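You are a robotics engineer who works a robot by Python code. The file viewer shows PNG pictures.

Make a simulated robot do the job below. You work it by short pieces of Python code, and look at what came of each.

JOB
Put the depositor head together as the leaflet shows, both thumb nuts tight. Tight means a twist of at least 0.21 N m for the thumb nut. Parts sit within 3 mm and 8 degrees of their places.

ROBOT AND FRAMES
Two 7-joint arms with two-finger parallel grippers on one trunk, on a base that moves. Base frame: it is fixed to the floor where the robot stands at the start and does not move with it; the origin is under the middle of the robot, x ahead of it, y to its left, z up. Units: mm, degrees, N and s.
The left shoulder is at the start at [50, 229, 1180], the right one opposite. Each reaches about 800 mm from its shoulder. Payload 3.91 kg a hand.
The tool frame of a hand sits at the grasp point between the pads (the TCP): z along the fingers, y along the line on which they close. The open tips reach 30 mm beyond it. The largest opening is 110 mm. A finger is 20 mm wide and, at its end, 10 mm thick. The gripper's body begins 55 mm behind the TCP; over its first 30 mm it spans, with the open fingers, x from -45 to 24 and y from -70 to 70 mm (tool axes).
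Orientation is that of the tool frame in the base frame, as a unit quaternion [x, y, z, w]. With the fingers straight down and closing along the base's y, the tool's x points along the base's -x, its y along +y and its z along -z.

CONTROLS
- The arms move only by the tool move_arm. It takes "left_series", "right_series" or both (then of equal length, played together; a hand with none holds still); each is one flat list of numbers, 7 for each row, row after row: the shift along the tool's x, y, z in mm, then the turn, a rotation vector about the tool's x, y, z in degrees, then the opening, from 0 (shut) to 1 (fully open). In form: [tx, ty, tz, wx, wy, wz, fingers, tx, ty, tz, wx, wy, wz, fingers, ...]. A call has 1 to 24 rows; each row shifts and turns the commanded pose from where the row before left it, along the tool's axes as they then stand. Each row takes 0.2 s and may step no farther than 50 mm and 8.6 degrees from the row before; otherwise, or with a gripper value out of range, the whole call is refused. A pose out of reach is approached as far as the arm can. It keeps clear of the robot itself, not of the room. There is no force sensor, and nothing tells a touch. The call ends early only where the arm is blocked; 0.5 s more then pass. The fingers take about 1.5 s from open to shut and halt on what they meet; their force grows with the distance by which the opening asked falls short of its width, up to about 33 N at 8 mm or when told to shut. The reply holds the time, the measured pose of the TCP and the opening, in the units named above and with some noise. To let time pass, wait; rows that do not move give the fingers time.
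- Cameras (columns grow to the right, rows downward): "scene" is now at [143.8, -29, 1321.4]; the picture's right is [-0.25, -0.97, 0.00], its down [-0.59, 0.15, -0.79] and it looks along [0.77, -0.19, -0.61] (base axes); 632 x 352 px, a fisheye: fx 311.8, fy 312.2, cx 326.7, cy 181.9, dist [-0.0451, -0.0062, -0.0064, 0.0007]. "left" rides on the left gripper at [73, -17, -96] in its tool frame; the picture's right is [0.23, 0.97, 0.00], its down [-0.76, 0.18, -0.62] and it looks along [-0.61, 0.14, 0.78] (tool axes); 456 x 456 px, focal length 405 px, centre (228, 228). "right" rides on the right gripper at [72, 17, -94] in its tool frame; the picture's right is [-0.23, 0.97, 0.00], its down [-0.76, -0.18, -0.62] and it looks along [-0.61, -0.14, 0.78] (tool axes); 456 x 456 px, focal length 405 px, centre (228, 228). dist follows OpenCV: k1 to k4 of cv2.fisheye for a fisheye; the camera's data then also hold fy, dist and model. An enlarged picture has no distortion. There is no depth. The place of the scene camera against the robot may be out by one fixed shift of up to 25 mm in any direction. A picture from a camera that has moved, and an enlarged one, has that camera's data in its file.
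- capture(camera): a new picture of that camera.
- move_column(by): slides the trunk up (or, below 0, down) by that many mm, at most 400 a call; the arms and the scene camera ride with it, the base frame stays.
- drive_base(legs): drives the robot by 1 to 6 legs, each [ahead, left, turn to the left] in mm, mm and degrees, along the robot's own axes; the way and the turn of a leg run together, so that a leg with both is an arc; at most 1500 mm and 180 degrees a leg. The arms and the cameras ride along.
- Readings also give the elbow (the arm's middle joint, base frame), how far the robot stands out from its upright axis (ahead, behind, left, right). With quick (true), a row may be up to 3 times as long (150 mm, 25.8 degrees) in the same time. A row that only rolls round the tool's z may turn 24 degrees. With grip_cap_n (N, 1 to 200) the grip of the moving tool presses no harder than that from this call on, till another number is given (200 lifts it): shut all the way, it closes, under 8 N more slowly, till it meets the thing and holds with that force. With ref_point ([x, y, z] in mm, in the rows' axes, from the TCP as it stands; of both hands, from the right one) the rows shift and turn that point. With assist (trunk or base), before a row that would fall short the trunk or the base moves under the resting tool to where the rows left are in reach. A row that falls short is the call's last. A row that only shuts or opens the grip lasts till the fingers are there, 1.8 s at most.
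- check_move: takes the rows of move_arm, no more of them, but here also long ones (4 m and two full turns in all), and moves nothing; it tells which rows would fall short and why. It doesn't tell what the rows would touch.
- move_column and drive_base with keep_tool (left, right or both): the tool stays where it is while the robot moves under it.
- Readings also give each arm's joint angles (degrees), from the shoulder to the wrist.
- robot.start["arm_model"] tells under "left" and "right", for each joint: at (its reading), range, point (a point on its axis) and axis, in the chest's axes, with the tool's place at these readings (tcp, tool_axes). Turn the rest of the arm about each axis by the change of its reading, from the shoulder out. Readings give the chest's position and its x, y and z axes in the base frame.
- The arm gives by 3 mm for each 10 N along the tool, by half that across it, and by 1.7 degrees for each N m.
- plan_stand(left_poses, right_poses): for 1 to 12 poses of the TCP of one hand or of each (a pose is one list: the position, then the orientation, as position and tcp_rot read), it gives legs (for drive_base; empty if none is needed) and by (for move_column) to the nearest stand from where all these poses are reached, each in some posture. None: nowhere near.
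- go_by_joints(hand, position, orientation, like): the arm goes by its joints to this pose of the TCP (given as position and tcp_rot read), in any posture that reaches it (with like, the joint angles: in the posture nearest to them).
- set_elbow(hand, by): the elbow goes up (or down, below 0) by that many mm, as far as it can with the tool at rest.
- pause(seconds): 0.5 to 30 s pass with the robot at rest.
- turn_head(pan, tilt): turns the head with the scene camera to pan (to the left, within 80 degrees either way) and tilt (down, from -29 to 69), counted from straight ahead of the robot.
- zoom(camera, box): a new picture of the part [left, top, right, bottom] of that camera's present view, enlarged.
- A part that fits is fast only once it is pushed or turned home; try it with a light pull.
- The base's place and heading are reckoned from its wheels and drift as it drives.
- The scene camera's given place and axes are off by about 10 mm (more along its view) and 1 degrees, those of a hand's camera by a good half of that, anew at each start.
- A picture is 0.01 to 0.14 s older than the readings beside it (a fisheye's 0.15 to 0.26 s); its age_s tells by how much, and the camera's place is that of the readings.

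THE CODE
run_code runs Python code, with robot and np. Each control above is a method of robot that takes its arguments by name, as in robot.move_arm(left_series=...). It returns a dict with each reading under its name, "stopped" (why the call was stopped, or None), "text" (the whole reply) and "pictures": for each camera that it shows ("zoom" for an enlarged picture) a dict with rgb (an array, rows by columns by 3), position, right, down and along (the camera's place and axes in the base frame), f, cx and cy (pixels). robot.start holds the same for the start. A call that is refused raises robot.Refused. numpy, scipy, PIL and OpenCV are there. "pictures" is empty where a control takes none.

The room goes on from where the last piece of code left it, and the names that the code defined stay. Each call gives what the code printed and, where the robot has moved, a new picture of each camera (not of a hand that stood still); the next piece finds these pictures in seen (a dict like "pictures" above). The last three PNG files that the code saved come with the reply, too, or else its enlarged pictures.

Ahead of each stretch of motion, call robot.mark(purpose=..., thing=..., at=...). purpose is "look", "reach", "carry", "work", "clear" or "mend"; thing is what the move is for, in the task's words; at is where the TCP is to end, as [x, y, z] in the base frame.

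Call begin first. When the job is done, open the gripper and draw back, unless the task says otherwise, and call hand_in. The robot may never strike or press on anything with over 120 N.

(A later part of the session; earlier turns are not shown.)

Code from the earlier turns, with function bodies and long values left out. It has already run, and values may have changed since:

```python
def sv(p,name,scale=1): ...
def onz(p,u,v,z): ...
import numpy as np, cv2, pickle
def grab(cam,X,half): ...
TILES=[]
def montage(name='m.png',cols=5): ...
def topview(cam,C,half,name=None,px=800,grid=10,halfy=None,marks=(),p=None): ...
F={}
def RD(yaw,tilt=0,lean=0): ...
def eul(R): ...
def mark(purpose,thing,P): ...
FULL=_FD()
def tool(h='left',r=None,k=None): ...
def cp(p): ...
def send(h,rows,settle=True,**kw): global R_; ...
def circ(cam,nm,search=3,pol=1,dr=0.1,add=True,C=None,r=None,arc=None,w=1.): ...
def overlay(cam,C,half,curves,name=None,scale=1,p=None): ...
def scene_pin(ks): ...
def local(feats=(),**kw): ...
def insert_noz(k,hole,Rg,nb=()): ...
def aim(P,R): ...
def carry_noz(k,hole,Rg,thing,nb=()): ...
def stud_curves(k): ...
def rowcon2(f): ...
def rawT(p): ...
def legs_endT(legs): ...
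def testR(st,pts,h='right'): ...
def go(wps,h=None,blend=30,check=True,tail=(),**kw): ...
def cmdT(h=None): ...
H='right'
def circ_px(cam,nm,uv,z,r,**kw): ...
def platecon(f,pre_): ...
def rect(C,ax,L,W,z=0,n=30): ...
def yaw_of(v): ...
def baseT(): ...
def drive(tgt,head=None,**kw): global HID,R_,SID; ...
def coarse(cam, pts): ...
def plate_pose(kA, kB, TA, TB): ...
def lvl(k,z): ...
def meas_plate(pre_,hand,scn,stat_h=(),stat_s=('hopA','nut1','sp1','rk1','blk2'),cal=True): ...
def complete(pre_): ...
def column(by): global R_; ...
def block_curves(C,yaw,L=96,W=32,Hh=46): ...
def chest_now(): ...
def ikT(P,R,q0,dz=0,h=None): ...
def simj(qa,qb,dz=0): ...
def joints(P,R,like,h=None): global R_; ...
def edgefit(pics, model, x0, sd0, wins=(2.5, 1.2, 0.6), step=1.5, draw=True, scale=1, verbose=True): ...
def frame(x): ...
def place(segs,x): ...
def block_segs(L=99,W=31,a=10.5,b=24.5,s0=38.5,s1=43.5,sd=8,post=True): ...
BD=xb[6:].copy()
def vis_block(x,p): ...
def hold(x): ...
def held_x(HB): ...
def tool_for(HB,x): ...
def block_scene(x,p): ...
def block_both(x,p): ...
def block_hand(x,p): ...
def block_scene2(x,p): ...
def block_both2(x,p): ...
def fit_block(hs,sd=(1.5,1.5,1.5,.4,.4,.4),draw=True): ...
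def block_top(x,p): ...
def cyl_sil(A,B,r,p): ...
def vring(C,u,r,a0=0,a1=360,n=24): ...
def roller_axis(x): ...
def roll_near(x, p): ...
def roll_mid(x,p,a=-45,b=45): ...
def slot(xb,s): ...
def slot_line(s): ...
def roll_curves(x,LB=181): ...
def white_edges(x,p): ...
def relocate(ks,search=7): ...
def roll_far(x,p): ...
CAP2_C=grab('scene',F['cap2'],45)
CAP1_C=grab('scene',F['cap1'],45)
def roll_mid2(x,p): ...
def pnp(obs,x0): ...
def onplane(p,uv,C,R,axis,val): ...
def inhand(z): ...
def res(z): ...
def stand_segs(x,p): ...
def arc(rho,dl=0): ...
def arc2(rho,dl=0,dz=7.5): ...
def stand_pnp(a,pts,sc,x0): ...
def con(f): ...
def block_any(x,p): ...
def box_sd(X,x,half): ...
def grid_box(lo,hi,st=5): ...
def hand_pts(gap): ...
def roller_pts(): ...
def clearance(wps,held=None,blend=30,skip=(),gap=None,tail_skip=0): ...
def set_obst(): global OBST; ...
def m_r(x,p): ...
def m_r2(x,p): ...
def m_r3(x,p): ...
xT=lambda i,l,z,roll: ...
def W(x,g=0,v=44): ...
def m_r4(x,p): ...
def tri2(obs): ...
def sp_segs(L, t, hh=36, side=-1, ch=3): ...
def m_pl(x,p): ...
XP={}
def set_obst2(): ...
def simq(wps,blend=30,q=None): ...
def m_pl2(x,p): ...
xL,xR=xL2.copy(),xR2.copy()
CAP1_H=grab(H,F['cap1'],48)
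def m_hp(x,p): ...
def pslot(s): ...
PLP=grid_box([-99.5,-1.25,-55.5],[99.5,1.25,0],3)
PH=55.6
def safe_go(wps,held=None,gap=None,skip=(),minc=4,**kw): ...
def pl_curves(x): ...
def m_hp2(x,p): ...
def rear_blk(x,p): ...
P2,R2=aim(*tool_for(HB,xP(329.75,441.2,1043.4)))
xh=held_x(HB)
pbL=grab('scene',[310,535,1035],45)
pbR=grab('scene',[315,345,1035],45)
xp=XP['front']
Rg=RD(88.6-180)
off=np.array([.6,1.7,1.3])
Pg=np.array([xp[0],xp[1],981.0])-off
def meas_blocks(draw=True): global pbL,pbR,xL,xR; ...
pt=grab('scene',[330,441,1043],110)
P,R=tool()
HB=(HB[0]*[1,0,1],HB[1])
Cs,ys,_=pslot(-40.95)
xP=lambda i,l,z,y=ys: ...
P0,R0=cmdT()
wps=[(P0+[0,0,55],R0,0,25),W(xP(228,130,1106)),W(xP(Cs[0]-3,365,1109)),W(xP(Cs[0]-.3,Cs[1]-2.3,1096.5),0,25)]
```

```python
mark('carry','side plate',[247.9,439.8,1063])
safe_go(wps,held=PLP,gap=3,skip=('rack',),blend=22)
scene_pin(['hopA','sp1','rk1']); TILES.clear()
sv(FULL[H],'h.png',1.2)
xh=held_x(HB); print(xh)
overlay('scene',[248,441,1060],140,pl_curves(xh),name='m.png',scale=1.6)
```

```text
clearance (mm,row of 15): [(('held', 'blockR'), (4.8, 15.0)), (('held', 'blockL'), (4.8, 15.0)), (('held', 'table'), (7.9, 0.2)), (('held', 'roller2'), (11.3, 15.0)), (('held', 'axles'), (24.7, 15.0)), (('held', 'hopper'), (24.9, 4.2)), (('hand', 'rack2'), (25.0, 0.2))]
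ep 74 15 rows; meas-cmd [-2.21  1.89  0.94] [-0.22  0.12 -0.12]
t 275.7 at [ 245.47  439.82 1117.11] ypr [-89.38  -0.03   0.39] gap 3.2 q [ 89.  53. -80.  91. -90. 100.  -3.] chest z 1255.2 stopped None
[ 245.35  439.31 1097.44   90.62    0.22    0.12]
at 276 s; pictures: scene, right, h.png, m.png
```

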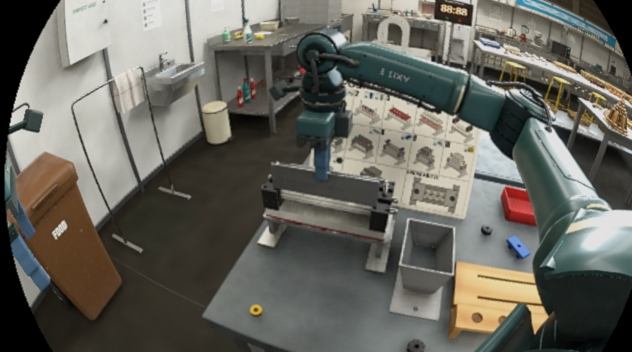

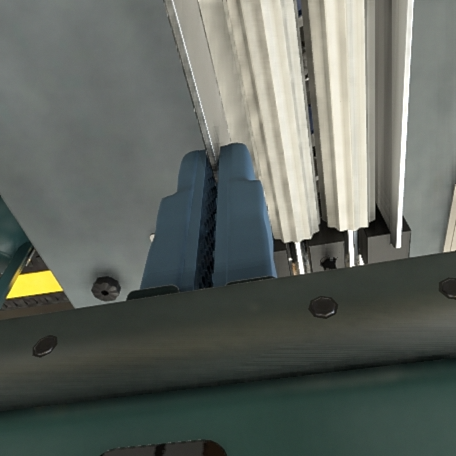

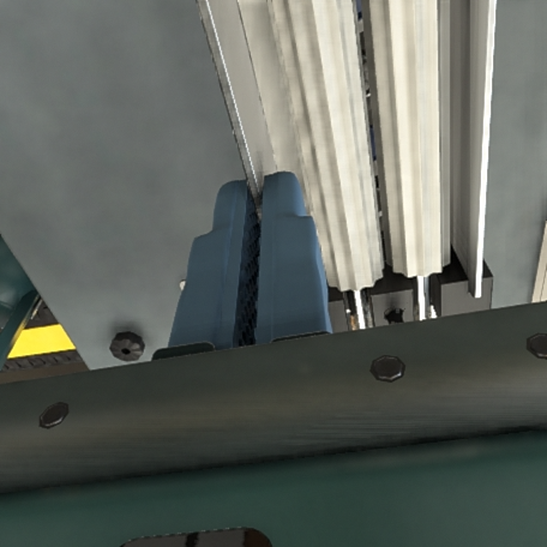

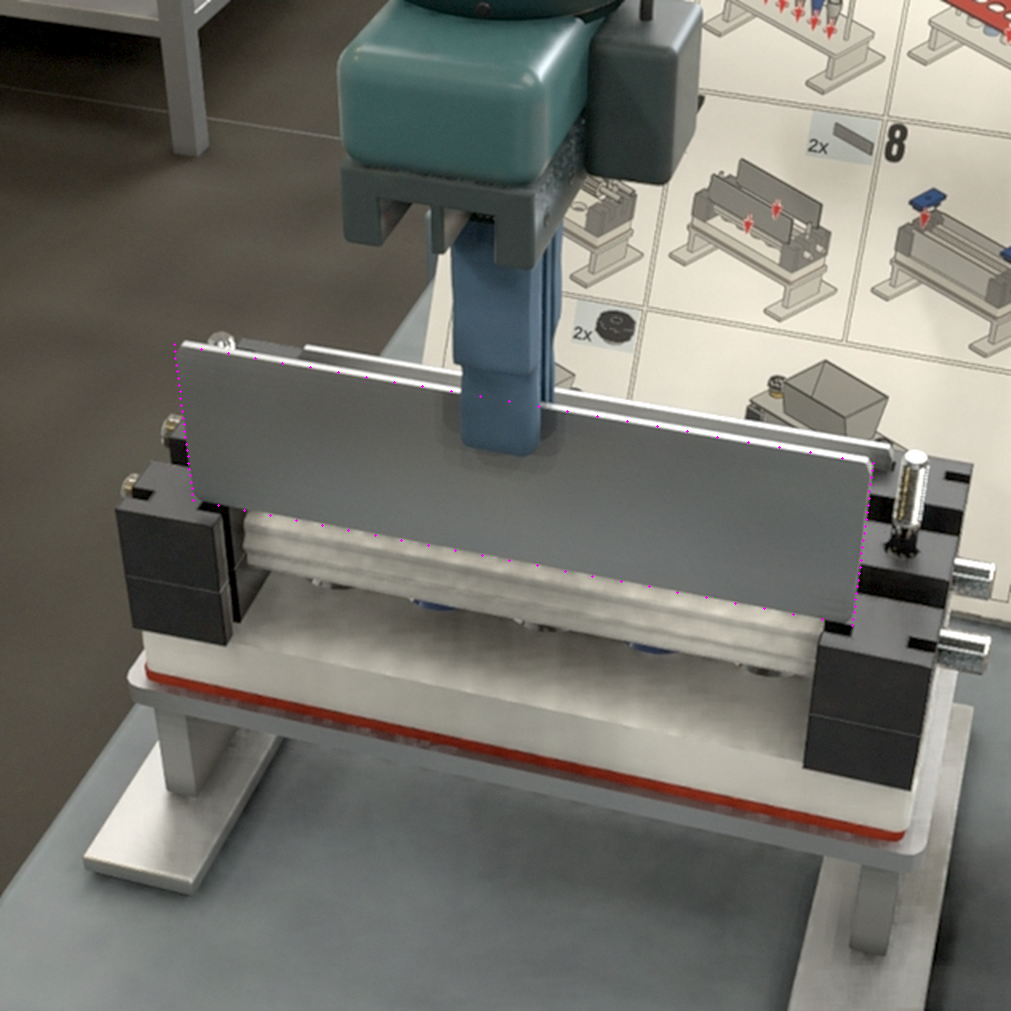

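```python
TILES.clear()
circ(H,'nut1',search=2.5,dr=.06,pol=1); local(); TILES.clear()
xh=held_x(HB); print(xh)
pbL=grab('scene',[250,530,1055],50); pbR=grab('scene',[250,345,1055],50); ph=grab(H,[248,470,1075],45)
xf=edgefit([pbL,pbR,ph],m_hp2,xh,[.5,1,1,.2,.3,.3],wins=(1.2,.8,.5))
def front_blk(x,p): 
    L,Wd=BD[:2]; S=[s for s in block_segs(*BD,post=False) if max(s[0][0],s[1][0])<-37]
    return place(S+[((-L/2,t*Wd/2,0),(-L/2,t*Wd/2,-48)) for t in(-1,1)]+[((-L/2,-Wd/2,-48),(-L/2,Wd/2,-48))],x)
bb=[edgefit([p],front_blk,xb,[1,1,.02,.05,.02,.02],wins=(1,.6)) for p,xb in((pbL,xL),(pbR,xR))]
phb=grab(H,[305,335,1036],45)
def hb(x,p): return place([s for s in block_segs(*BD,post=True) if min(s[0][0],s[1][0])>8],x)
edgefit([phb],hb,xR,[1,1,.02,.05,.02,.02],wins=(1.5,1,.6))
montage('m.png',3)
C,R=frame(xf); print('bottom',C+R@[99.45,0,-PH],C+R@[-99.45,0,-PH])
for xb,sg in zip(bb,(-1,1)): C,R=frame([*xb[:4],0,0]); print('slot end',C+R@[-40.95,sg*(BD[1]/2-BD[6]),0])
```

```text
right nut1 [ 58.44 216.6  916.97] d [-0.09 -0.58] r 4.30
rms 0.03 worst [(74, 's', 'hopA', 0.05), (74, 's', 'sp1', 0.04), (74, 's', 'rk1', 0.01), (74, 'r', 'nut1', 0.0)]
tool [ 245.48  439.91 1117.04] [-89.43   0.     0.37] sd [0.43 0.43 0.46 0.07 0.07 0.07] dl [-0.09 -0.19 -0.06 -0.05 -0.03 -0.05] stand [-489.36  134.6    11.75]
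[ 245.35  439.41 1097.38   90.58    0.19    0.1 ]
edgefit [ 245.88  440.04 1096.4    90.73    0.15   -0.37] sd [0.09 0.09 0.07 0.1  0.08 0.08] n [(115, 129), (95, 96), (47, 70)] med 0.06
edgefit [ 287.14  548.84 1036.37    2.14    0.03    0.  ] sd [0.07 0.08 0.02 0.05 0.02 0.02] n [(137, 137)] med 0.11
edgefit [ 290.09  332.65 1036.23    0.38    0.05    0.  ] sd [0.07 0.07 0.02 0.05 0.02 0.02] n [(137, 137)] med 0.10
edgefit [ 290.53  331.99 1036.23    0.37    0.05    0.  ] sd [0.06 0.13 0.02 0.05 0.02 0.02] n [(59, 112)] med 0.08
bottom [ 244.98  539.34 1040.54] [ 247.5   340.46 1041.07]
slot end [ 246.51  539.52 1036.37]
slot end [ 249.09  340.18 1036.23]
at 276 s; pictures: m.png
```

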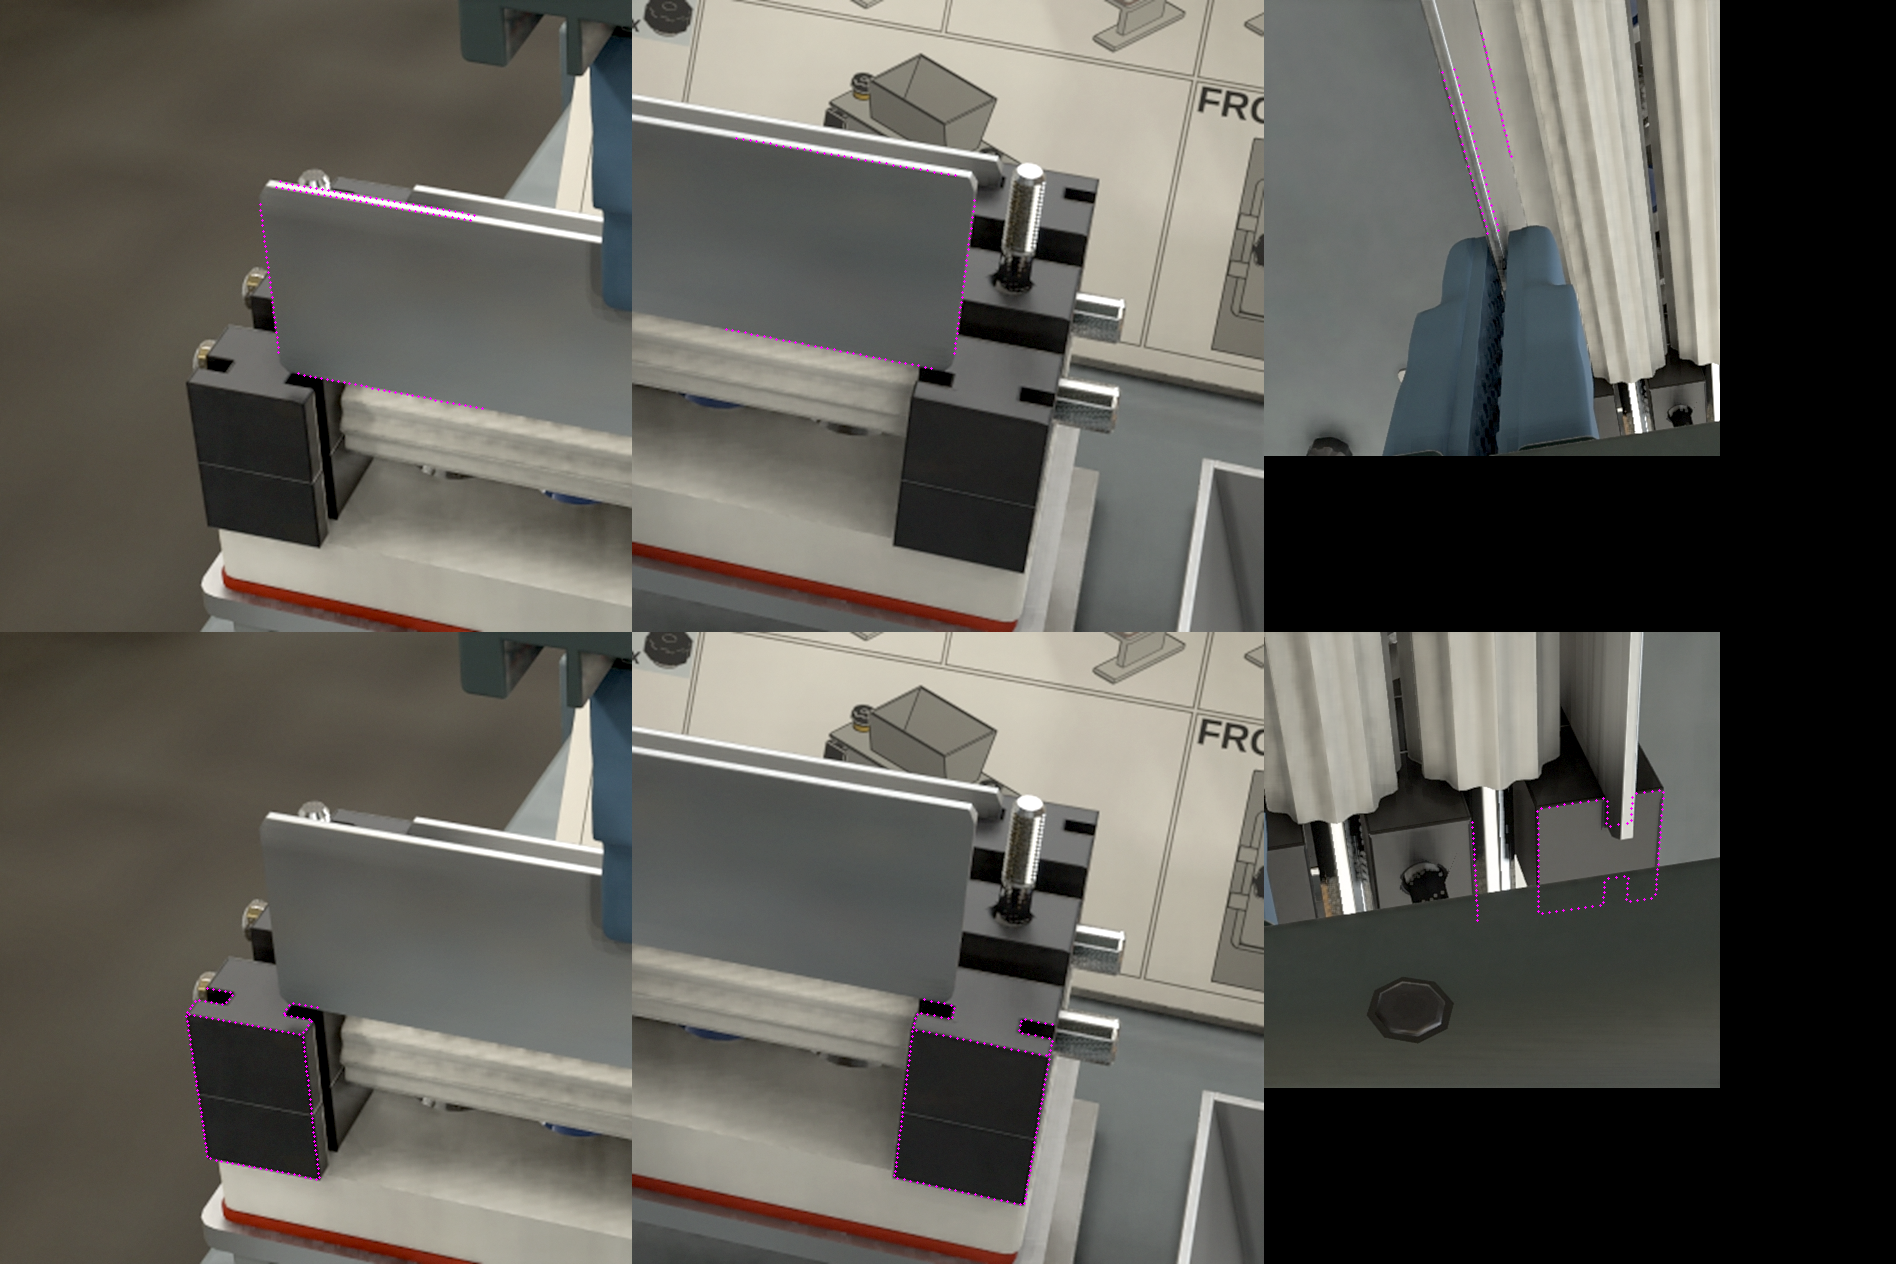

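```python
HB=hold([245.6,440.0,1096.6,90.68,0.17,-0.15])
P1,R1=aim(*tool_for(HB,xP(247.6,439.85,1094.2)))
go([(P1,R1,0,5)])
def plate_check(ci):
    global pbL,pbR,ph,xf,xh
    scene_pin(['hopA','sp1','rk1']); TILES.clear(); local()
    xh=held_x(HB); print('kin',xh)
    z=xh[2]-40
    pbL=grab('scene',[ci,530,z],50); pbR=grab('scene',[ci,345,z],50); ph=grab(H,[ci,470,xh[2]-20],45)
    phb=grab(H,[305,335,1036],45)
    o=edgefit([phb],hb,xR,[1,1,.02,.05,.02,.02],wins=(1.5,1,.6))-xR
    print('hand-cam block offset',o[:2],'=> plate',xh[:2]-o[:2])
    for p in(pbL,pbR): overlay(None,None,None,pl_curves(xh),p=p)
    montage('m.png',3)
plate_check(248)
```

```text
ep 75 1 rows; meas-cmd [-1.7   2.12  1.39] [-0.19 -0.12 -0.01]
t 276.8 at [ 248.05  439.84 1115.16] ypr [-89.37  -0.02   0.4 ] gap 3.2 q [ 89.  53. -80.  90. -90. 100.  -3.] chest z 1255.2 stopped None
rms 0.04 worst [(75, 's', 'hopA', 0.05), (75, 's', 'sp1', 0.05), (75, 's', 'rk1', 0.01)]
tool [ 248.05  439.94 1115.07] [-89.41   0.02   0.37] sd [0.56 0.56 0.55 0.08 0.08 0.08] dl [-0.36 -0.09  0.27 -0.03 -0.03 -0.03] stand [-489.36  134.6    11.75]
kin [ 248.17  440.04 1094.63   90.7     0.15   -0.15]
edgefit [ 290.36  332.08 1036.23    0.37    0.05    0.  ] sd [0.06 0.13 0.02 0.05 0.02 0.02] n [(58, 112)] med 0.08
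hand-cam block offset [ 0.17 -0.56] => plate [248.   440.59]
at 277 s; pictures: scene, m.png
```

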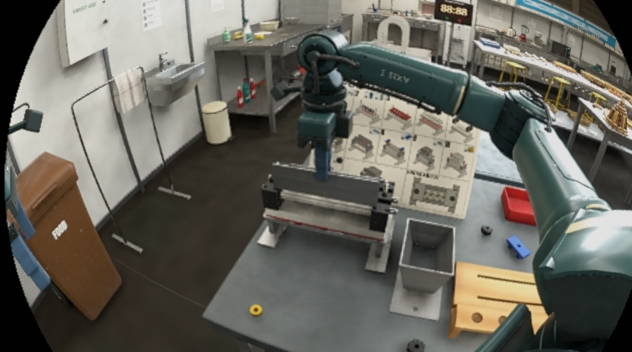

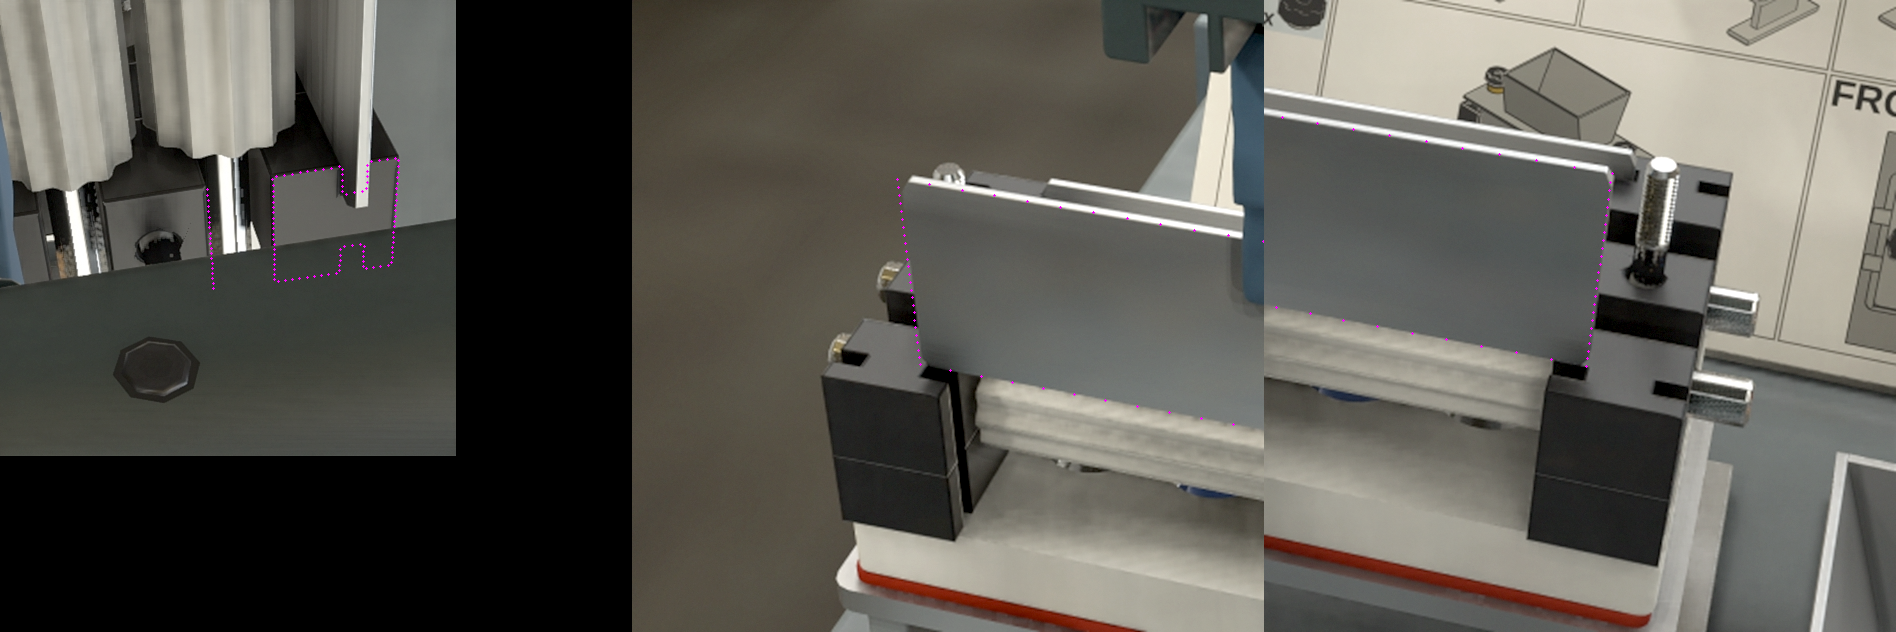

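```python
P1,R1=aim(*tool_for(HB,xP(247.9,439.9,1080.5)))
go([(P1,R1,0,6)])
plate_check(248)
```

```text
ep 76 4 rows; meas-cmd [-2.    2.51  1.06] [-0.11 -0.07  0.  ]
t 278.3 at [ 247.52  440.04 1100.7 ] ypr [-89.36   0.06   0.45] gap 3.2 q [ 87.  53. -80.  91. -91.  98.  -3.] chest z 1255.2 stopped None
rms 0.02 worst [(76, 's', 'sp1', 0.03), (76, 's', 'rk1', 0.02), (76, 's', 'hopA', 0.01)]
tool [ 247.42  440.14 1100.66] [-89.41   0.11   0.44] sd [0.56 0.56 0.55 0.08 0.08 0.08] dl [ 0.36 -0.37 -0.14 -0.02 -0.06 -0.04] stand [-489.36  134.6    11.75]
kin [ 247.52  440.26 1080.22   90.69    0.07   -0.08]
edgefit [ 290.14  332.48 1036.23    0.38    0.05    0.  ] sd [0.12 0.14 0.02 0.05 0.02 0.02] n [(25, 112)] med 0.08
hand-cam block offset [-0.05 -0.15] => plate [247.57 440.41]
at 278 s; pictures: scene, right, m.png
```

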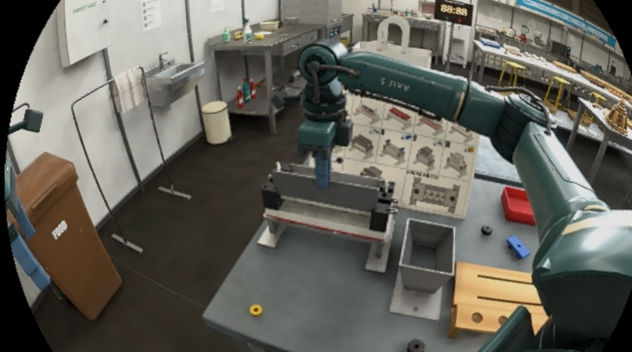

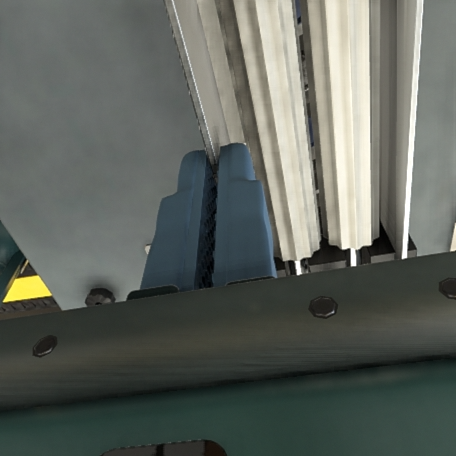

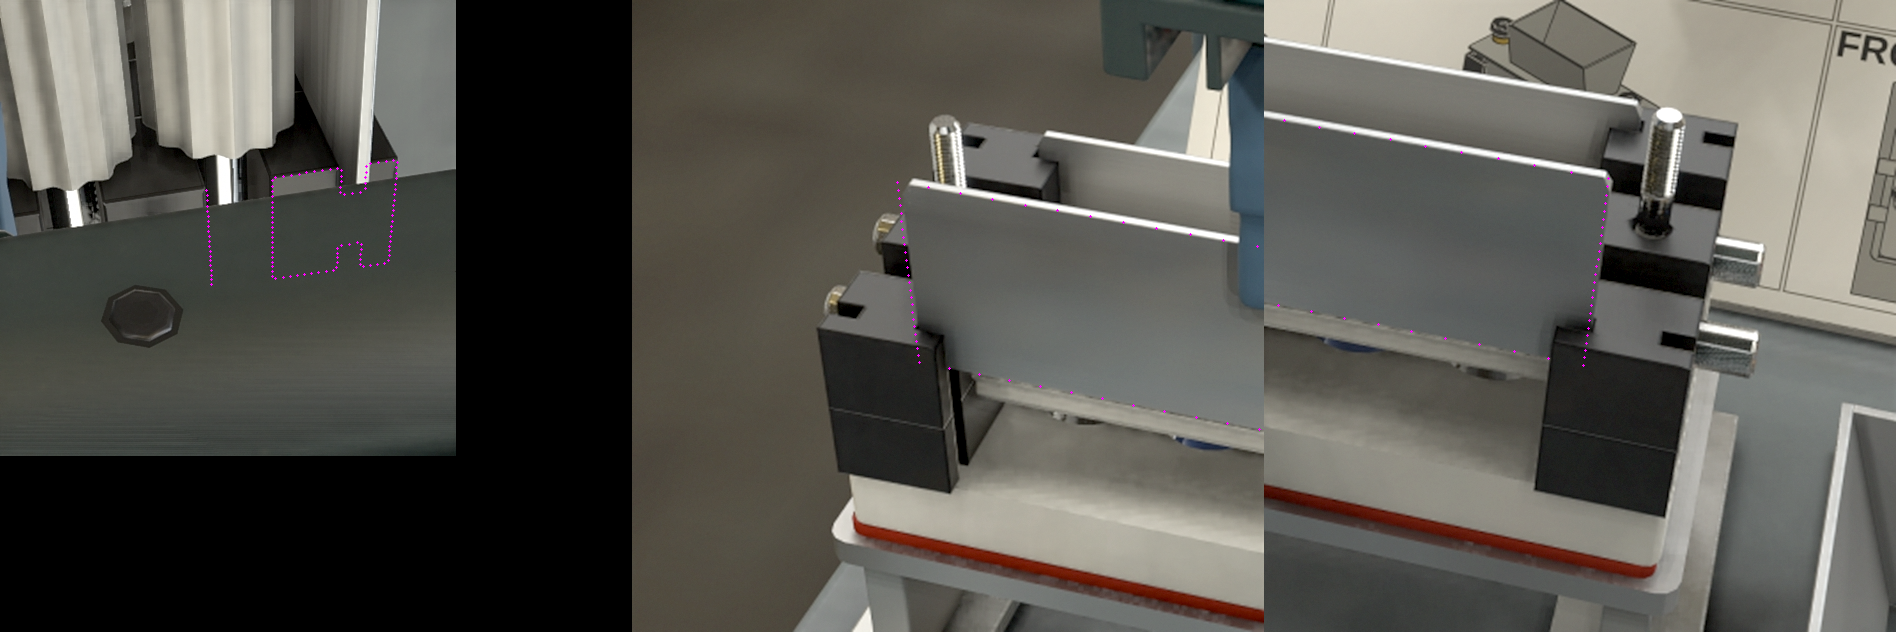

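```python
P2,R2=aim(*tool_for(HB,xP(247.9,439.8,1042.9)))
go([(P2,R2,0,14)])
scene_pin(['hopA','sp1','rk1']); local(); xh=held_x(HB); print(xh)
pt=grab('scene',[260,441,1020],135); sv(pt,'m.png',1.5)
TILES.clear()
pc=grab('scene',F['cap1']-[0,0,6],42)
for p in(pc,CAP1_C,CAP2_C):
    p=p[0] if isinstance(p,list) else p
    overlay(None,None,None,[[F['cap1']],[F['cap2']]],p=p)
topview(H,F['cap1'],45,p=CAP1_H,px=600); topview('scene',F['cap2'],45,p=CAP2_C,px=600)
montage('c.png',3)
```

```text
ep 77 4 rows; meas-cmd [-0.48  2.3   1.37] [-0.04 -0.02 -0.01]
t 280.1 at [ 249.45  439.34 1063.69] ypr [-89.38   0.13   0.5 ] gap 3.2 q [ 84.  53. -81.  91. -93.  94.  -4.] chest z 1255.2 stopped None
rms 0.06 worst [(77, 's', 'hopA', 0.08), (77, 's', 'sp1', 0.05), (77, 's', 'rk1', 0.03)]
tool [ 249.35  439.49 1063.62] [-89.43   0.19   0.47] sd [0.56 0.56 0.55 0.08 0.08 0.08] dl [ 0.11 -0.8   0.32 -0.02 -0.11 -0.06] stand [-489.36  134.6    11.75]
[ 249.43  439.64 1043.17   90.67   -0.02   -0.05]
at 280 s; pictures: scene, right, m.png, c.png
```

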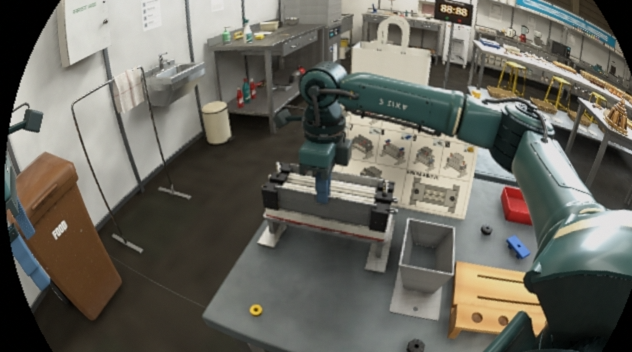

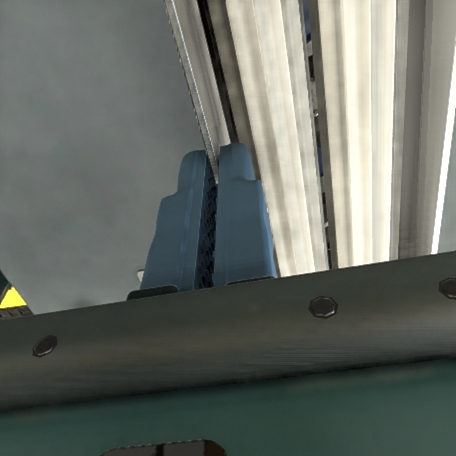

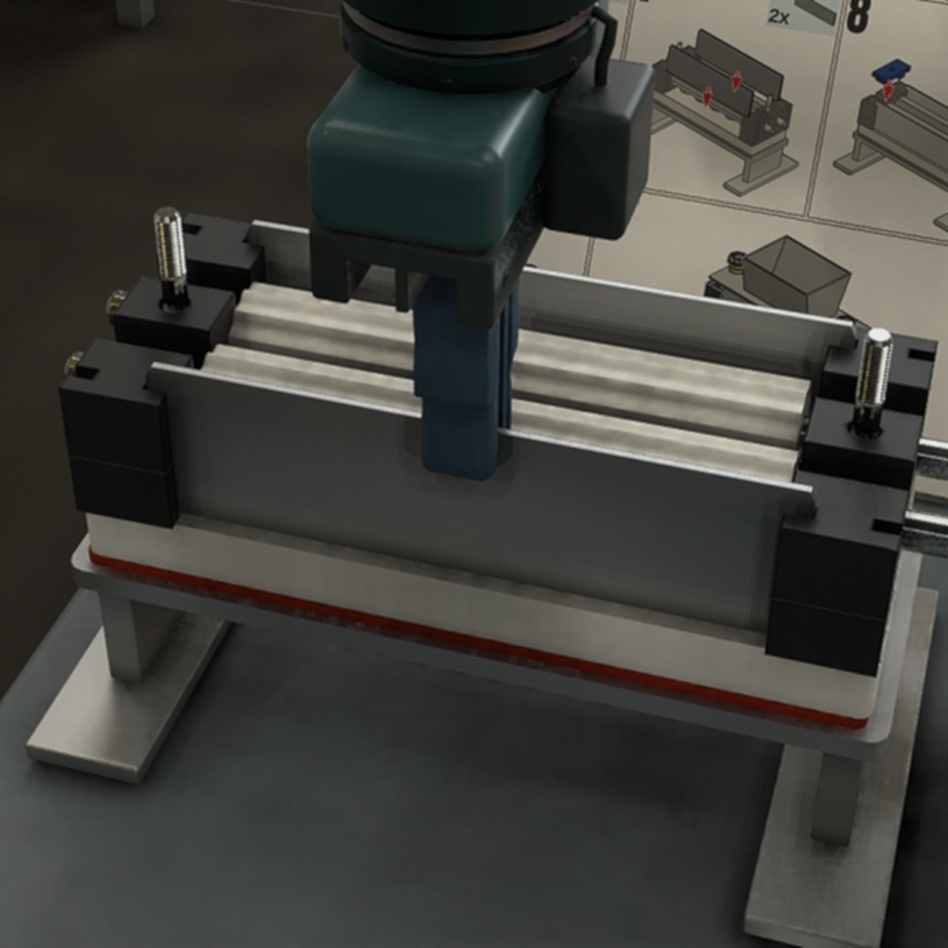

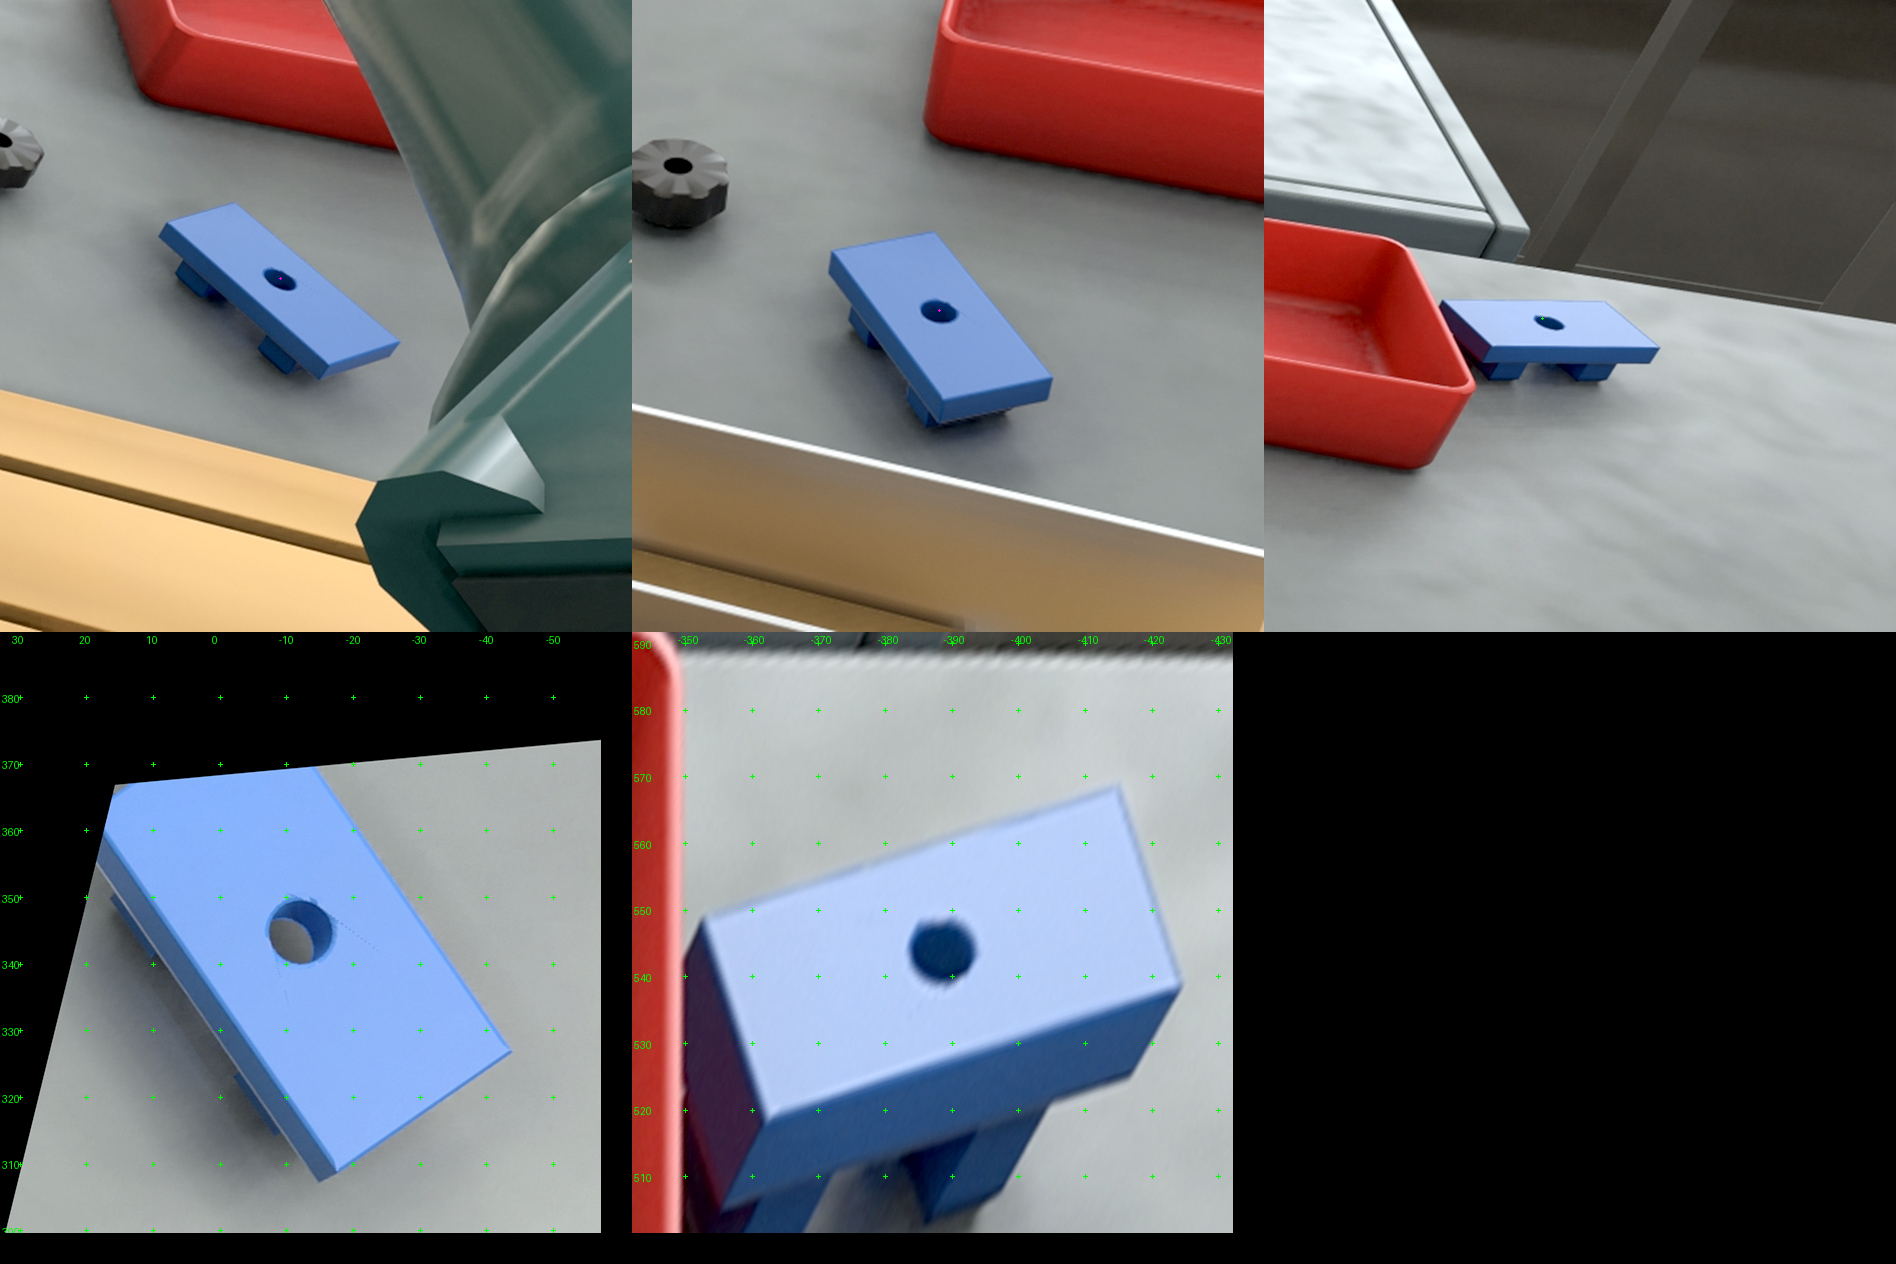

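```python
def cap_segs(L,Wd,T,p,x,legs=None):
    a,b=L/2,Wd/2; C,R=frame(x); o=R.T@(cp(p)['position']-C)
    S=[((-a,-b,0),(a,-b,0)),((-a,b,0),(a,b,0)),((a,-b,0),(a,b,0)),((-a,-b,0),(-a,b,0))]
    if abs(o[0])>a: s=np.sign(o[0]); S+=[((s*a,-b,-T),(s*a,b,-T))]
    if abs(o[1])>b: s=np.sign(o[1]); S+=[((-a,s*b,-T),(a,s*b,-T))]
    return place(S,x)
TILES.clear()
C1=CAP1_C[0] if isinstance(CAP1_C,list) else CAP1_C
xc=edgefit([pc,C1,CAP1_H],lambda x,p:cap_segs(x[6],x[7],x[8],p,x[:6]),[344.85,-12,920.8,34.5,0,0,65,31.6,7],[1,1,1,2,.01,.01,2,1,1],wins=(1.5,1,.6))
CD=xc[6:]; XC1=xc[:6]
XC2=edgefit([CAP2_C],lambda x,p:cap_segs(*CD,p,x),[543.8,-388.5,xc[2],-72.6,0,0],[2,2,.01,2,.01,.01],wins=(1.5,1,.6))
montage('m.png',2)
q=cp(pc)
for uv in [(176,273),(205,300),(182,261),(258,349),(290,374),(265,337)]:
    X=onz(q,*uv,900); C,R=frame(XC1); print(uv,(R.T@(X-C)).round(1))
```

```text
edgefit [345.13 -12.11 920.04  34.84   0.    -0.    65.06  31.72   8.36] sd [0.07 0.04 0.07 0.08 0.01 0.01 0.09 0.07 0.07] n [(191, 192), (189, 192), (135, 171)] med 0.08
edgefit [ 544.83 -388.65  920.04  -71.87    0.     -0.  ] sd [0.08 0.09 0.01 0.23 0.01 0.01] n [(184, 192)] med 0.16
(176, 273) [ 24.2  10.6 -20. ]
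(205, 300) [ 11.3  10.8 -20. ]
(182, 261) [ 28.    3.7 -20. ]
(258, 349) [-11.2  11.2 -20. ]
(290, 374) [-22.7   9.7 -20. ]
(265, 337) [ -7.9   4.3 -20. ]
at 280 s; pictures: m.png
```

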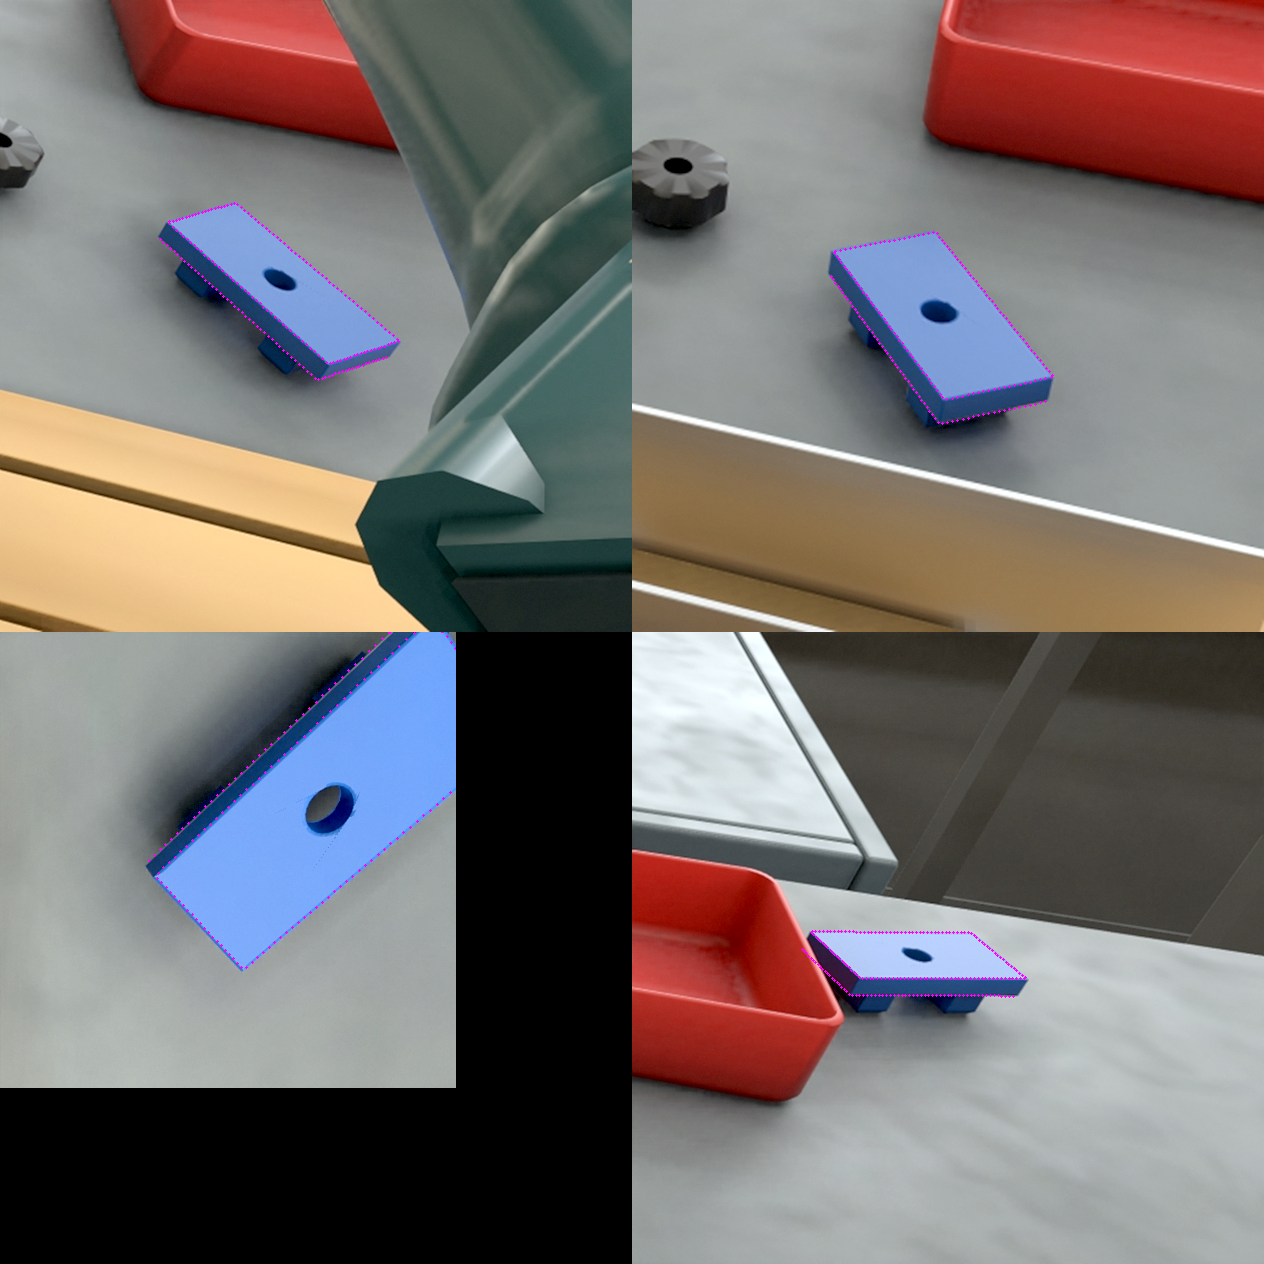

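```python
mark('clear','side plate',[249,440,1105])
send(H,[[0]*6+[11/110.]],settle=False)
OBST['plateFront']=([247.9,439.8,1015.5,.75,0,0],[1.3,99.5,27.8])
OBST['nut2']=([394,70,908,0,0,0],[16,16,9])
P0,R0=cmdT(); Rg=RD(XC1[3]-180); off=np.array([.3,1.8,.8])
Pg=np.array([345.0,-12.05,943.3])-off
wps=[(P0+[0,0,45],R0,14,25),([245,280,1100],RD(-108),30),(Pg+[-8,22,60],Rg,48),(Pg,Rg,48,20)]
mark('reach','blue cap',Pg)
safe_go(wps,minc=2.5,blend=22,tail=[0])
scene_pin(['hopA','sp1','rk1']); TILES.clear()
sv(FULL[H],'h.png',1.5)
```

```text
clearance (mm,row of 17): [(('hand', 'plateFront'), (2.9, 0.5)), (('hand', 'roller2'), (3.8, 0.2)), (('hand', 'table'), (12.5, 17.0)), (('hand', 'axles'), (13.3, 0.2)), (('hand', 'studR'), (15.4, 4.7))]
ep 79 18 rows; meas-cmd [1.25 0.03 2.9 ] [0.   0.16 0.03]
t 285.5 at [345.95 -13.82 945.4 ] ypr [-145.13   -0.13    0.09] gap 30.7 q [  77.  106. -104.   83.  -82.   64.  -11.] chest z 1253.7 stopped None
at 286 s; pictures: scene, right, h.png
```

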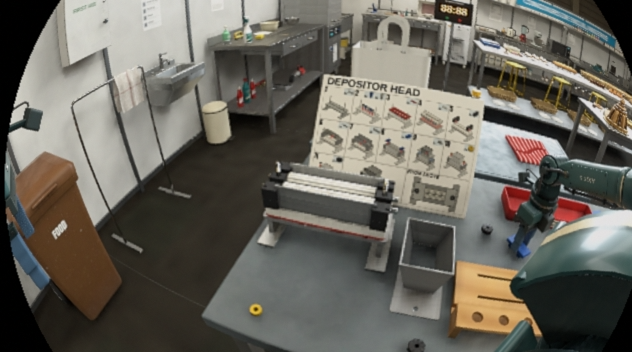

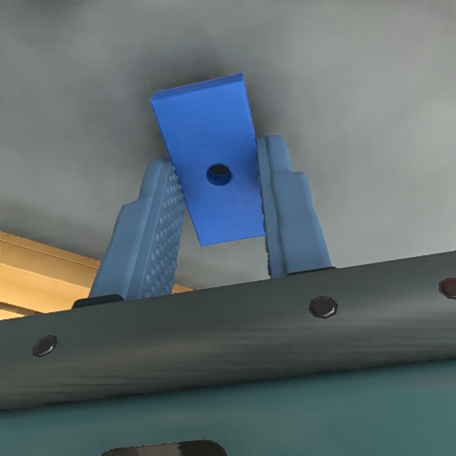

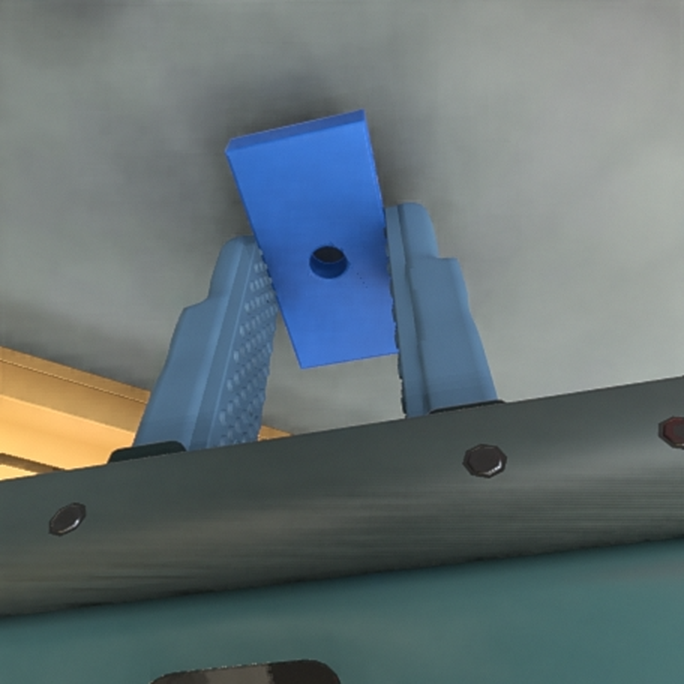

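```python
local()
P,R=tool()
ph=grab(H,[345,-13,920],42); ps=grab('scene',[345,-13,920],42)
def cap_model(x,p):
    a,b=CD[0]/2,CD[1]/2
    if p['cam']=='scene':
        return place([((s*a,-b,0),(s*a,b,0)) for s in(-1,1)],x)
    Rt=tool(k=p['k'])[1]; C,Rb=frame(x); s=np.sign(Rb[:,0]@Rt[:,0])
    return place([((s*a,-b,0),(s*a,b,0)),((s*a,-b,-CD[2]),(s*a,b,-CD[2])),((-s*a,-b+3,0),(-s*a,b-3,0))]+[((s*14,t*b,0),(s*a,t*b,0)) for t in(-1,1)]+[((-s*18,t*b,0),(-s*a,t*b,0)) for t in(-1,1)]+[(np.array([4.75*np.cos(u),4.75*np.sin(u),0]),np.array([4.75*np.cos(u+.52),4.75*np.sin(u+.52),0])) for u in np.arange(0,6.2,.5236)],x)
TILES.clear()
xc=edgefit([ph],cap_model,[345.5,-13.5,920.3,34.87,0,0],[2,2,.5,.5,.3,.3],wins=(2.5,1.5,.8,.5),step=.8)
HB=hold(xc); print(HB[0],HB[1].round(3))
meas_blocks(); montage('m.png',3)
for k in('sL','sR'): circ('scene',k,search=2,dr=.1,pol=0,add=False)
TILES.clear()
CPP=grid_box([-32.5,-16,-20],[32.5,16,0],4)
xC=lambda i,l,z,y:[i,l,z,y,0,0]
P0,R0=cmdT(); S=F['sR']
wps=[(P0+[0,5,50],R0,0,30),W(xC(305,190,1100,12)),W(xC(S[0],S[1]-25,1103,xR[3])),W(xC(S[0],S[1]-2,1095,xR[3]),0,15)]
clearance(wps,held=CPP,gap=31); simq(wps)
```

```text
rms 0.05 worst [(79, 's', 'hopA', 0.07), (79, 's', 'sp1', 0.05), (79, 's', 'rk1', 0.03)]
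tool [345.98 -13.73 945.34] [-145.15   -0.09    0.06] sd [0.55 0.56 0.55 0.08 0.08 0.08] dl [-0.05  0.4   0.14 -0.07 -0.03  0.04] stand [-489.36  134.6    11.75]
edgefit [347.52 -13.25 922.09  34.76   0.13   0.03] sd [0.11 0.05 0.21 0.1  0.18 0.26] n [(208, 228)] med 0.05
[ 1.57  0.51 23.25] [[ 1.  0.  0.]
 [ 0. -1. -0.]
 [ 0.  0. -1.]]
edgefit [ 287.37  548.54 1036.37    1.72    0.03    0.  ] sd [0.06 0.09 0.02 0.11 0.02 0.02] n [(214, 248)] med 0.10
edgefit [ 290.33  332.33 1036.23    0.78    0.05    0.  ] sd [0.06 0.06 0.02 0.07 0.02 0.02] n [(200, 250)] med 0.09
scene sL [ 288.32  548.03 1069.8 ] d [-0.02  0.11] r 2.87
scene sR [ 290.5   332.31 1069.81] d [0.05 0.32] r 3.09
clearance (mm,row of 13): [(('held', 'table'), (2.6, 0.2)), (('held', 'studR'), (5.0, 13.0)), (('hand', 'table'), (15.9, 0.2)), (('hand', 'studR'), (20.5, 12.5))]
[345. -12. 959.] [  77.  108. -102.   84.  -83.   67.  -10.] 0.0
[344.  -7. 987.] [ 74. 109. -95.  87. -83.  70.  -9.] 0.0
[ 338.   22. 1013.] [ 75. 109. -90.  92. -85.  76.   0.] 0.0
[ 331.   56. 1035.] [ 76. 108. -86.  96. -87.  80.  10.] 0.0
[ 324.   90. 1057.] [ 76. 106. -81. 100. -87.  85.  20.] 0.0
[ 317.  124. 1080.] [ 77. 102. -77. 102. -87.  90.  30.] 0.0
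[ 310.  158. 1102.] [ 78.  98. -73. 104. -87.  95.  40.] 0.0
[ 303.  194. 1120.] [ 79.  93. -70. 104. -87.  99.  49.] 0.0
[ 298.  235. 1124.] [ 80.  86. -68. 104. -88. 101.  59.] 0.0
[ 293.  275. 1125.] [ 81.  79. -69. 102. -89. 103.  68.] 0.0
[ 289.  310. 1125.] [ 83.  74. -70. 100. -90. 103.  74.] 0.0
[ 289.  324. 1121.] [ 84.  71. -72.  98. -90. 102.  75.] 0.0
[ 289.  330. 1118.] [ 84.  70. -73.  98. -90. 102.  76.] 0.0
at 286 s; pictures: m.png
```

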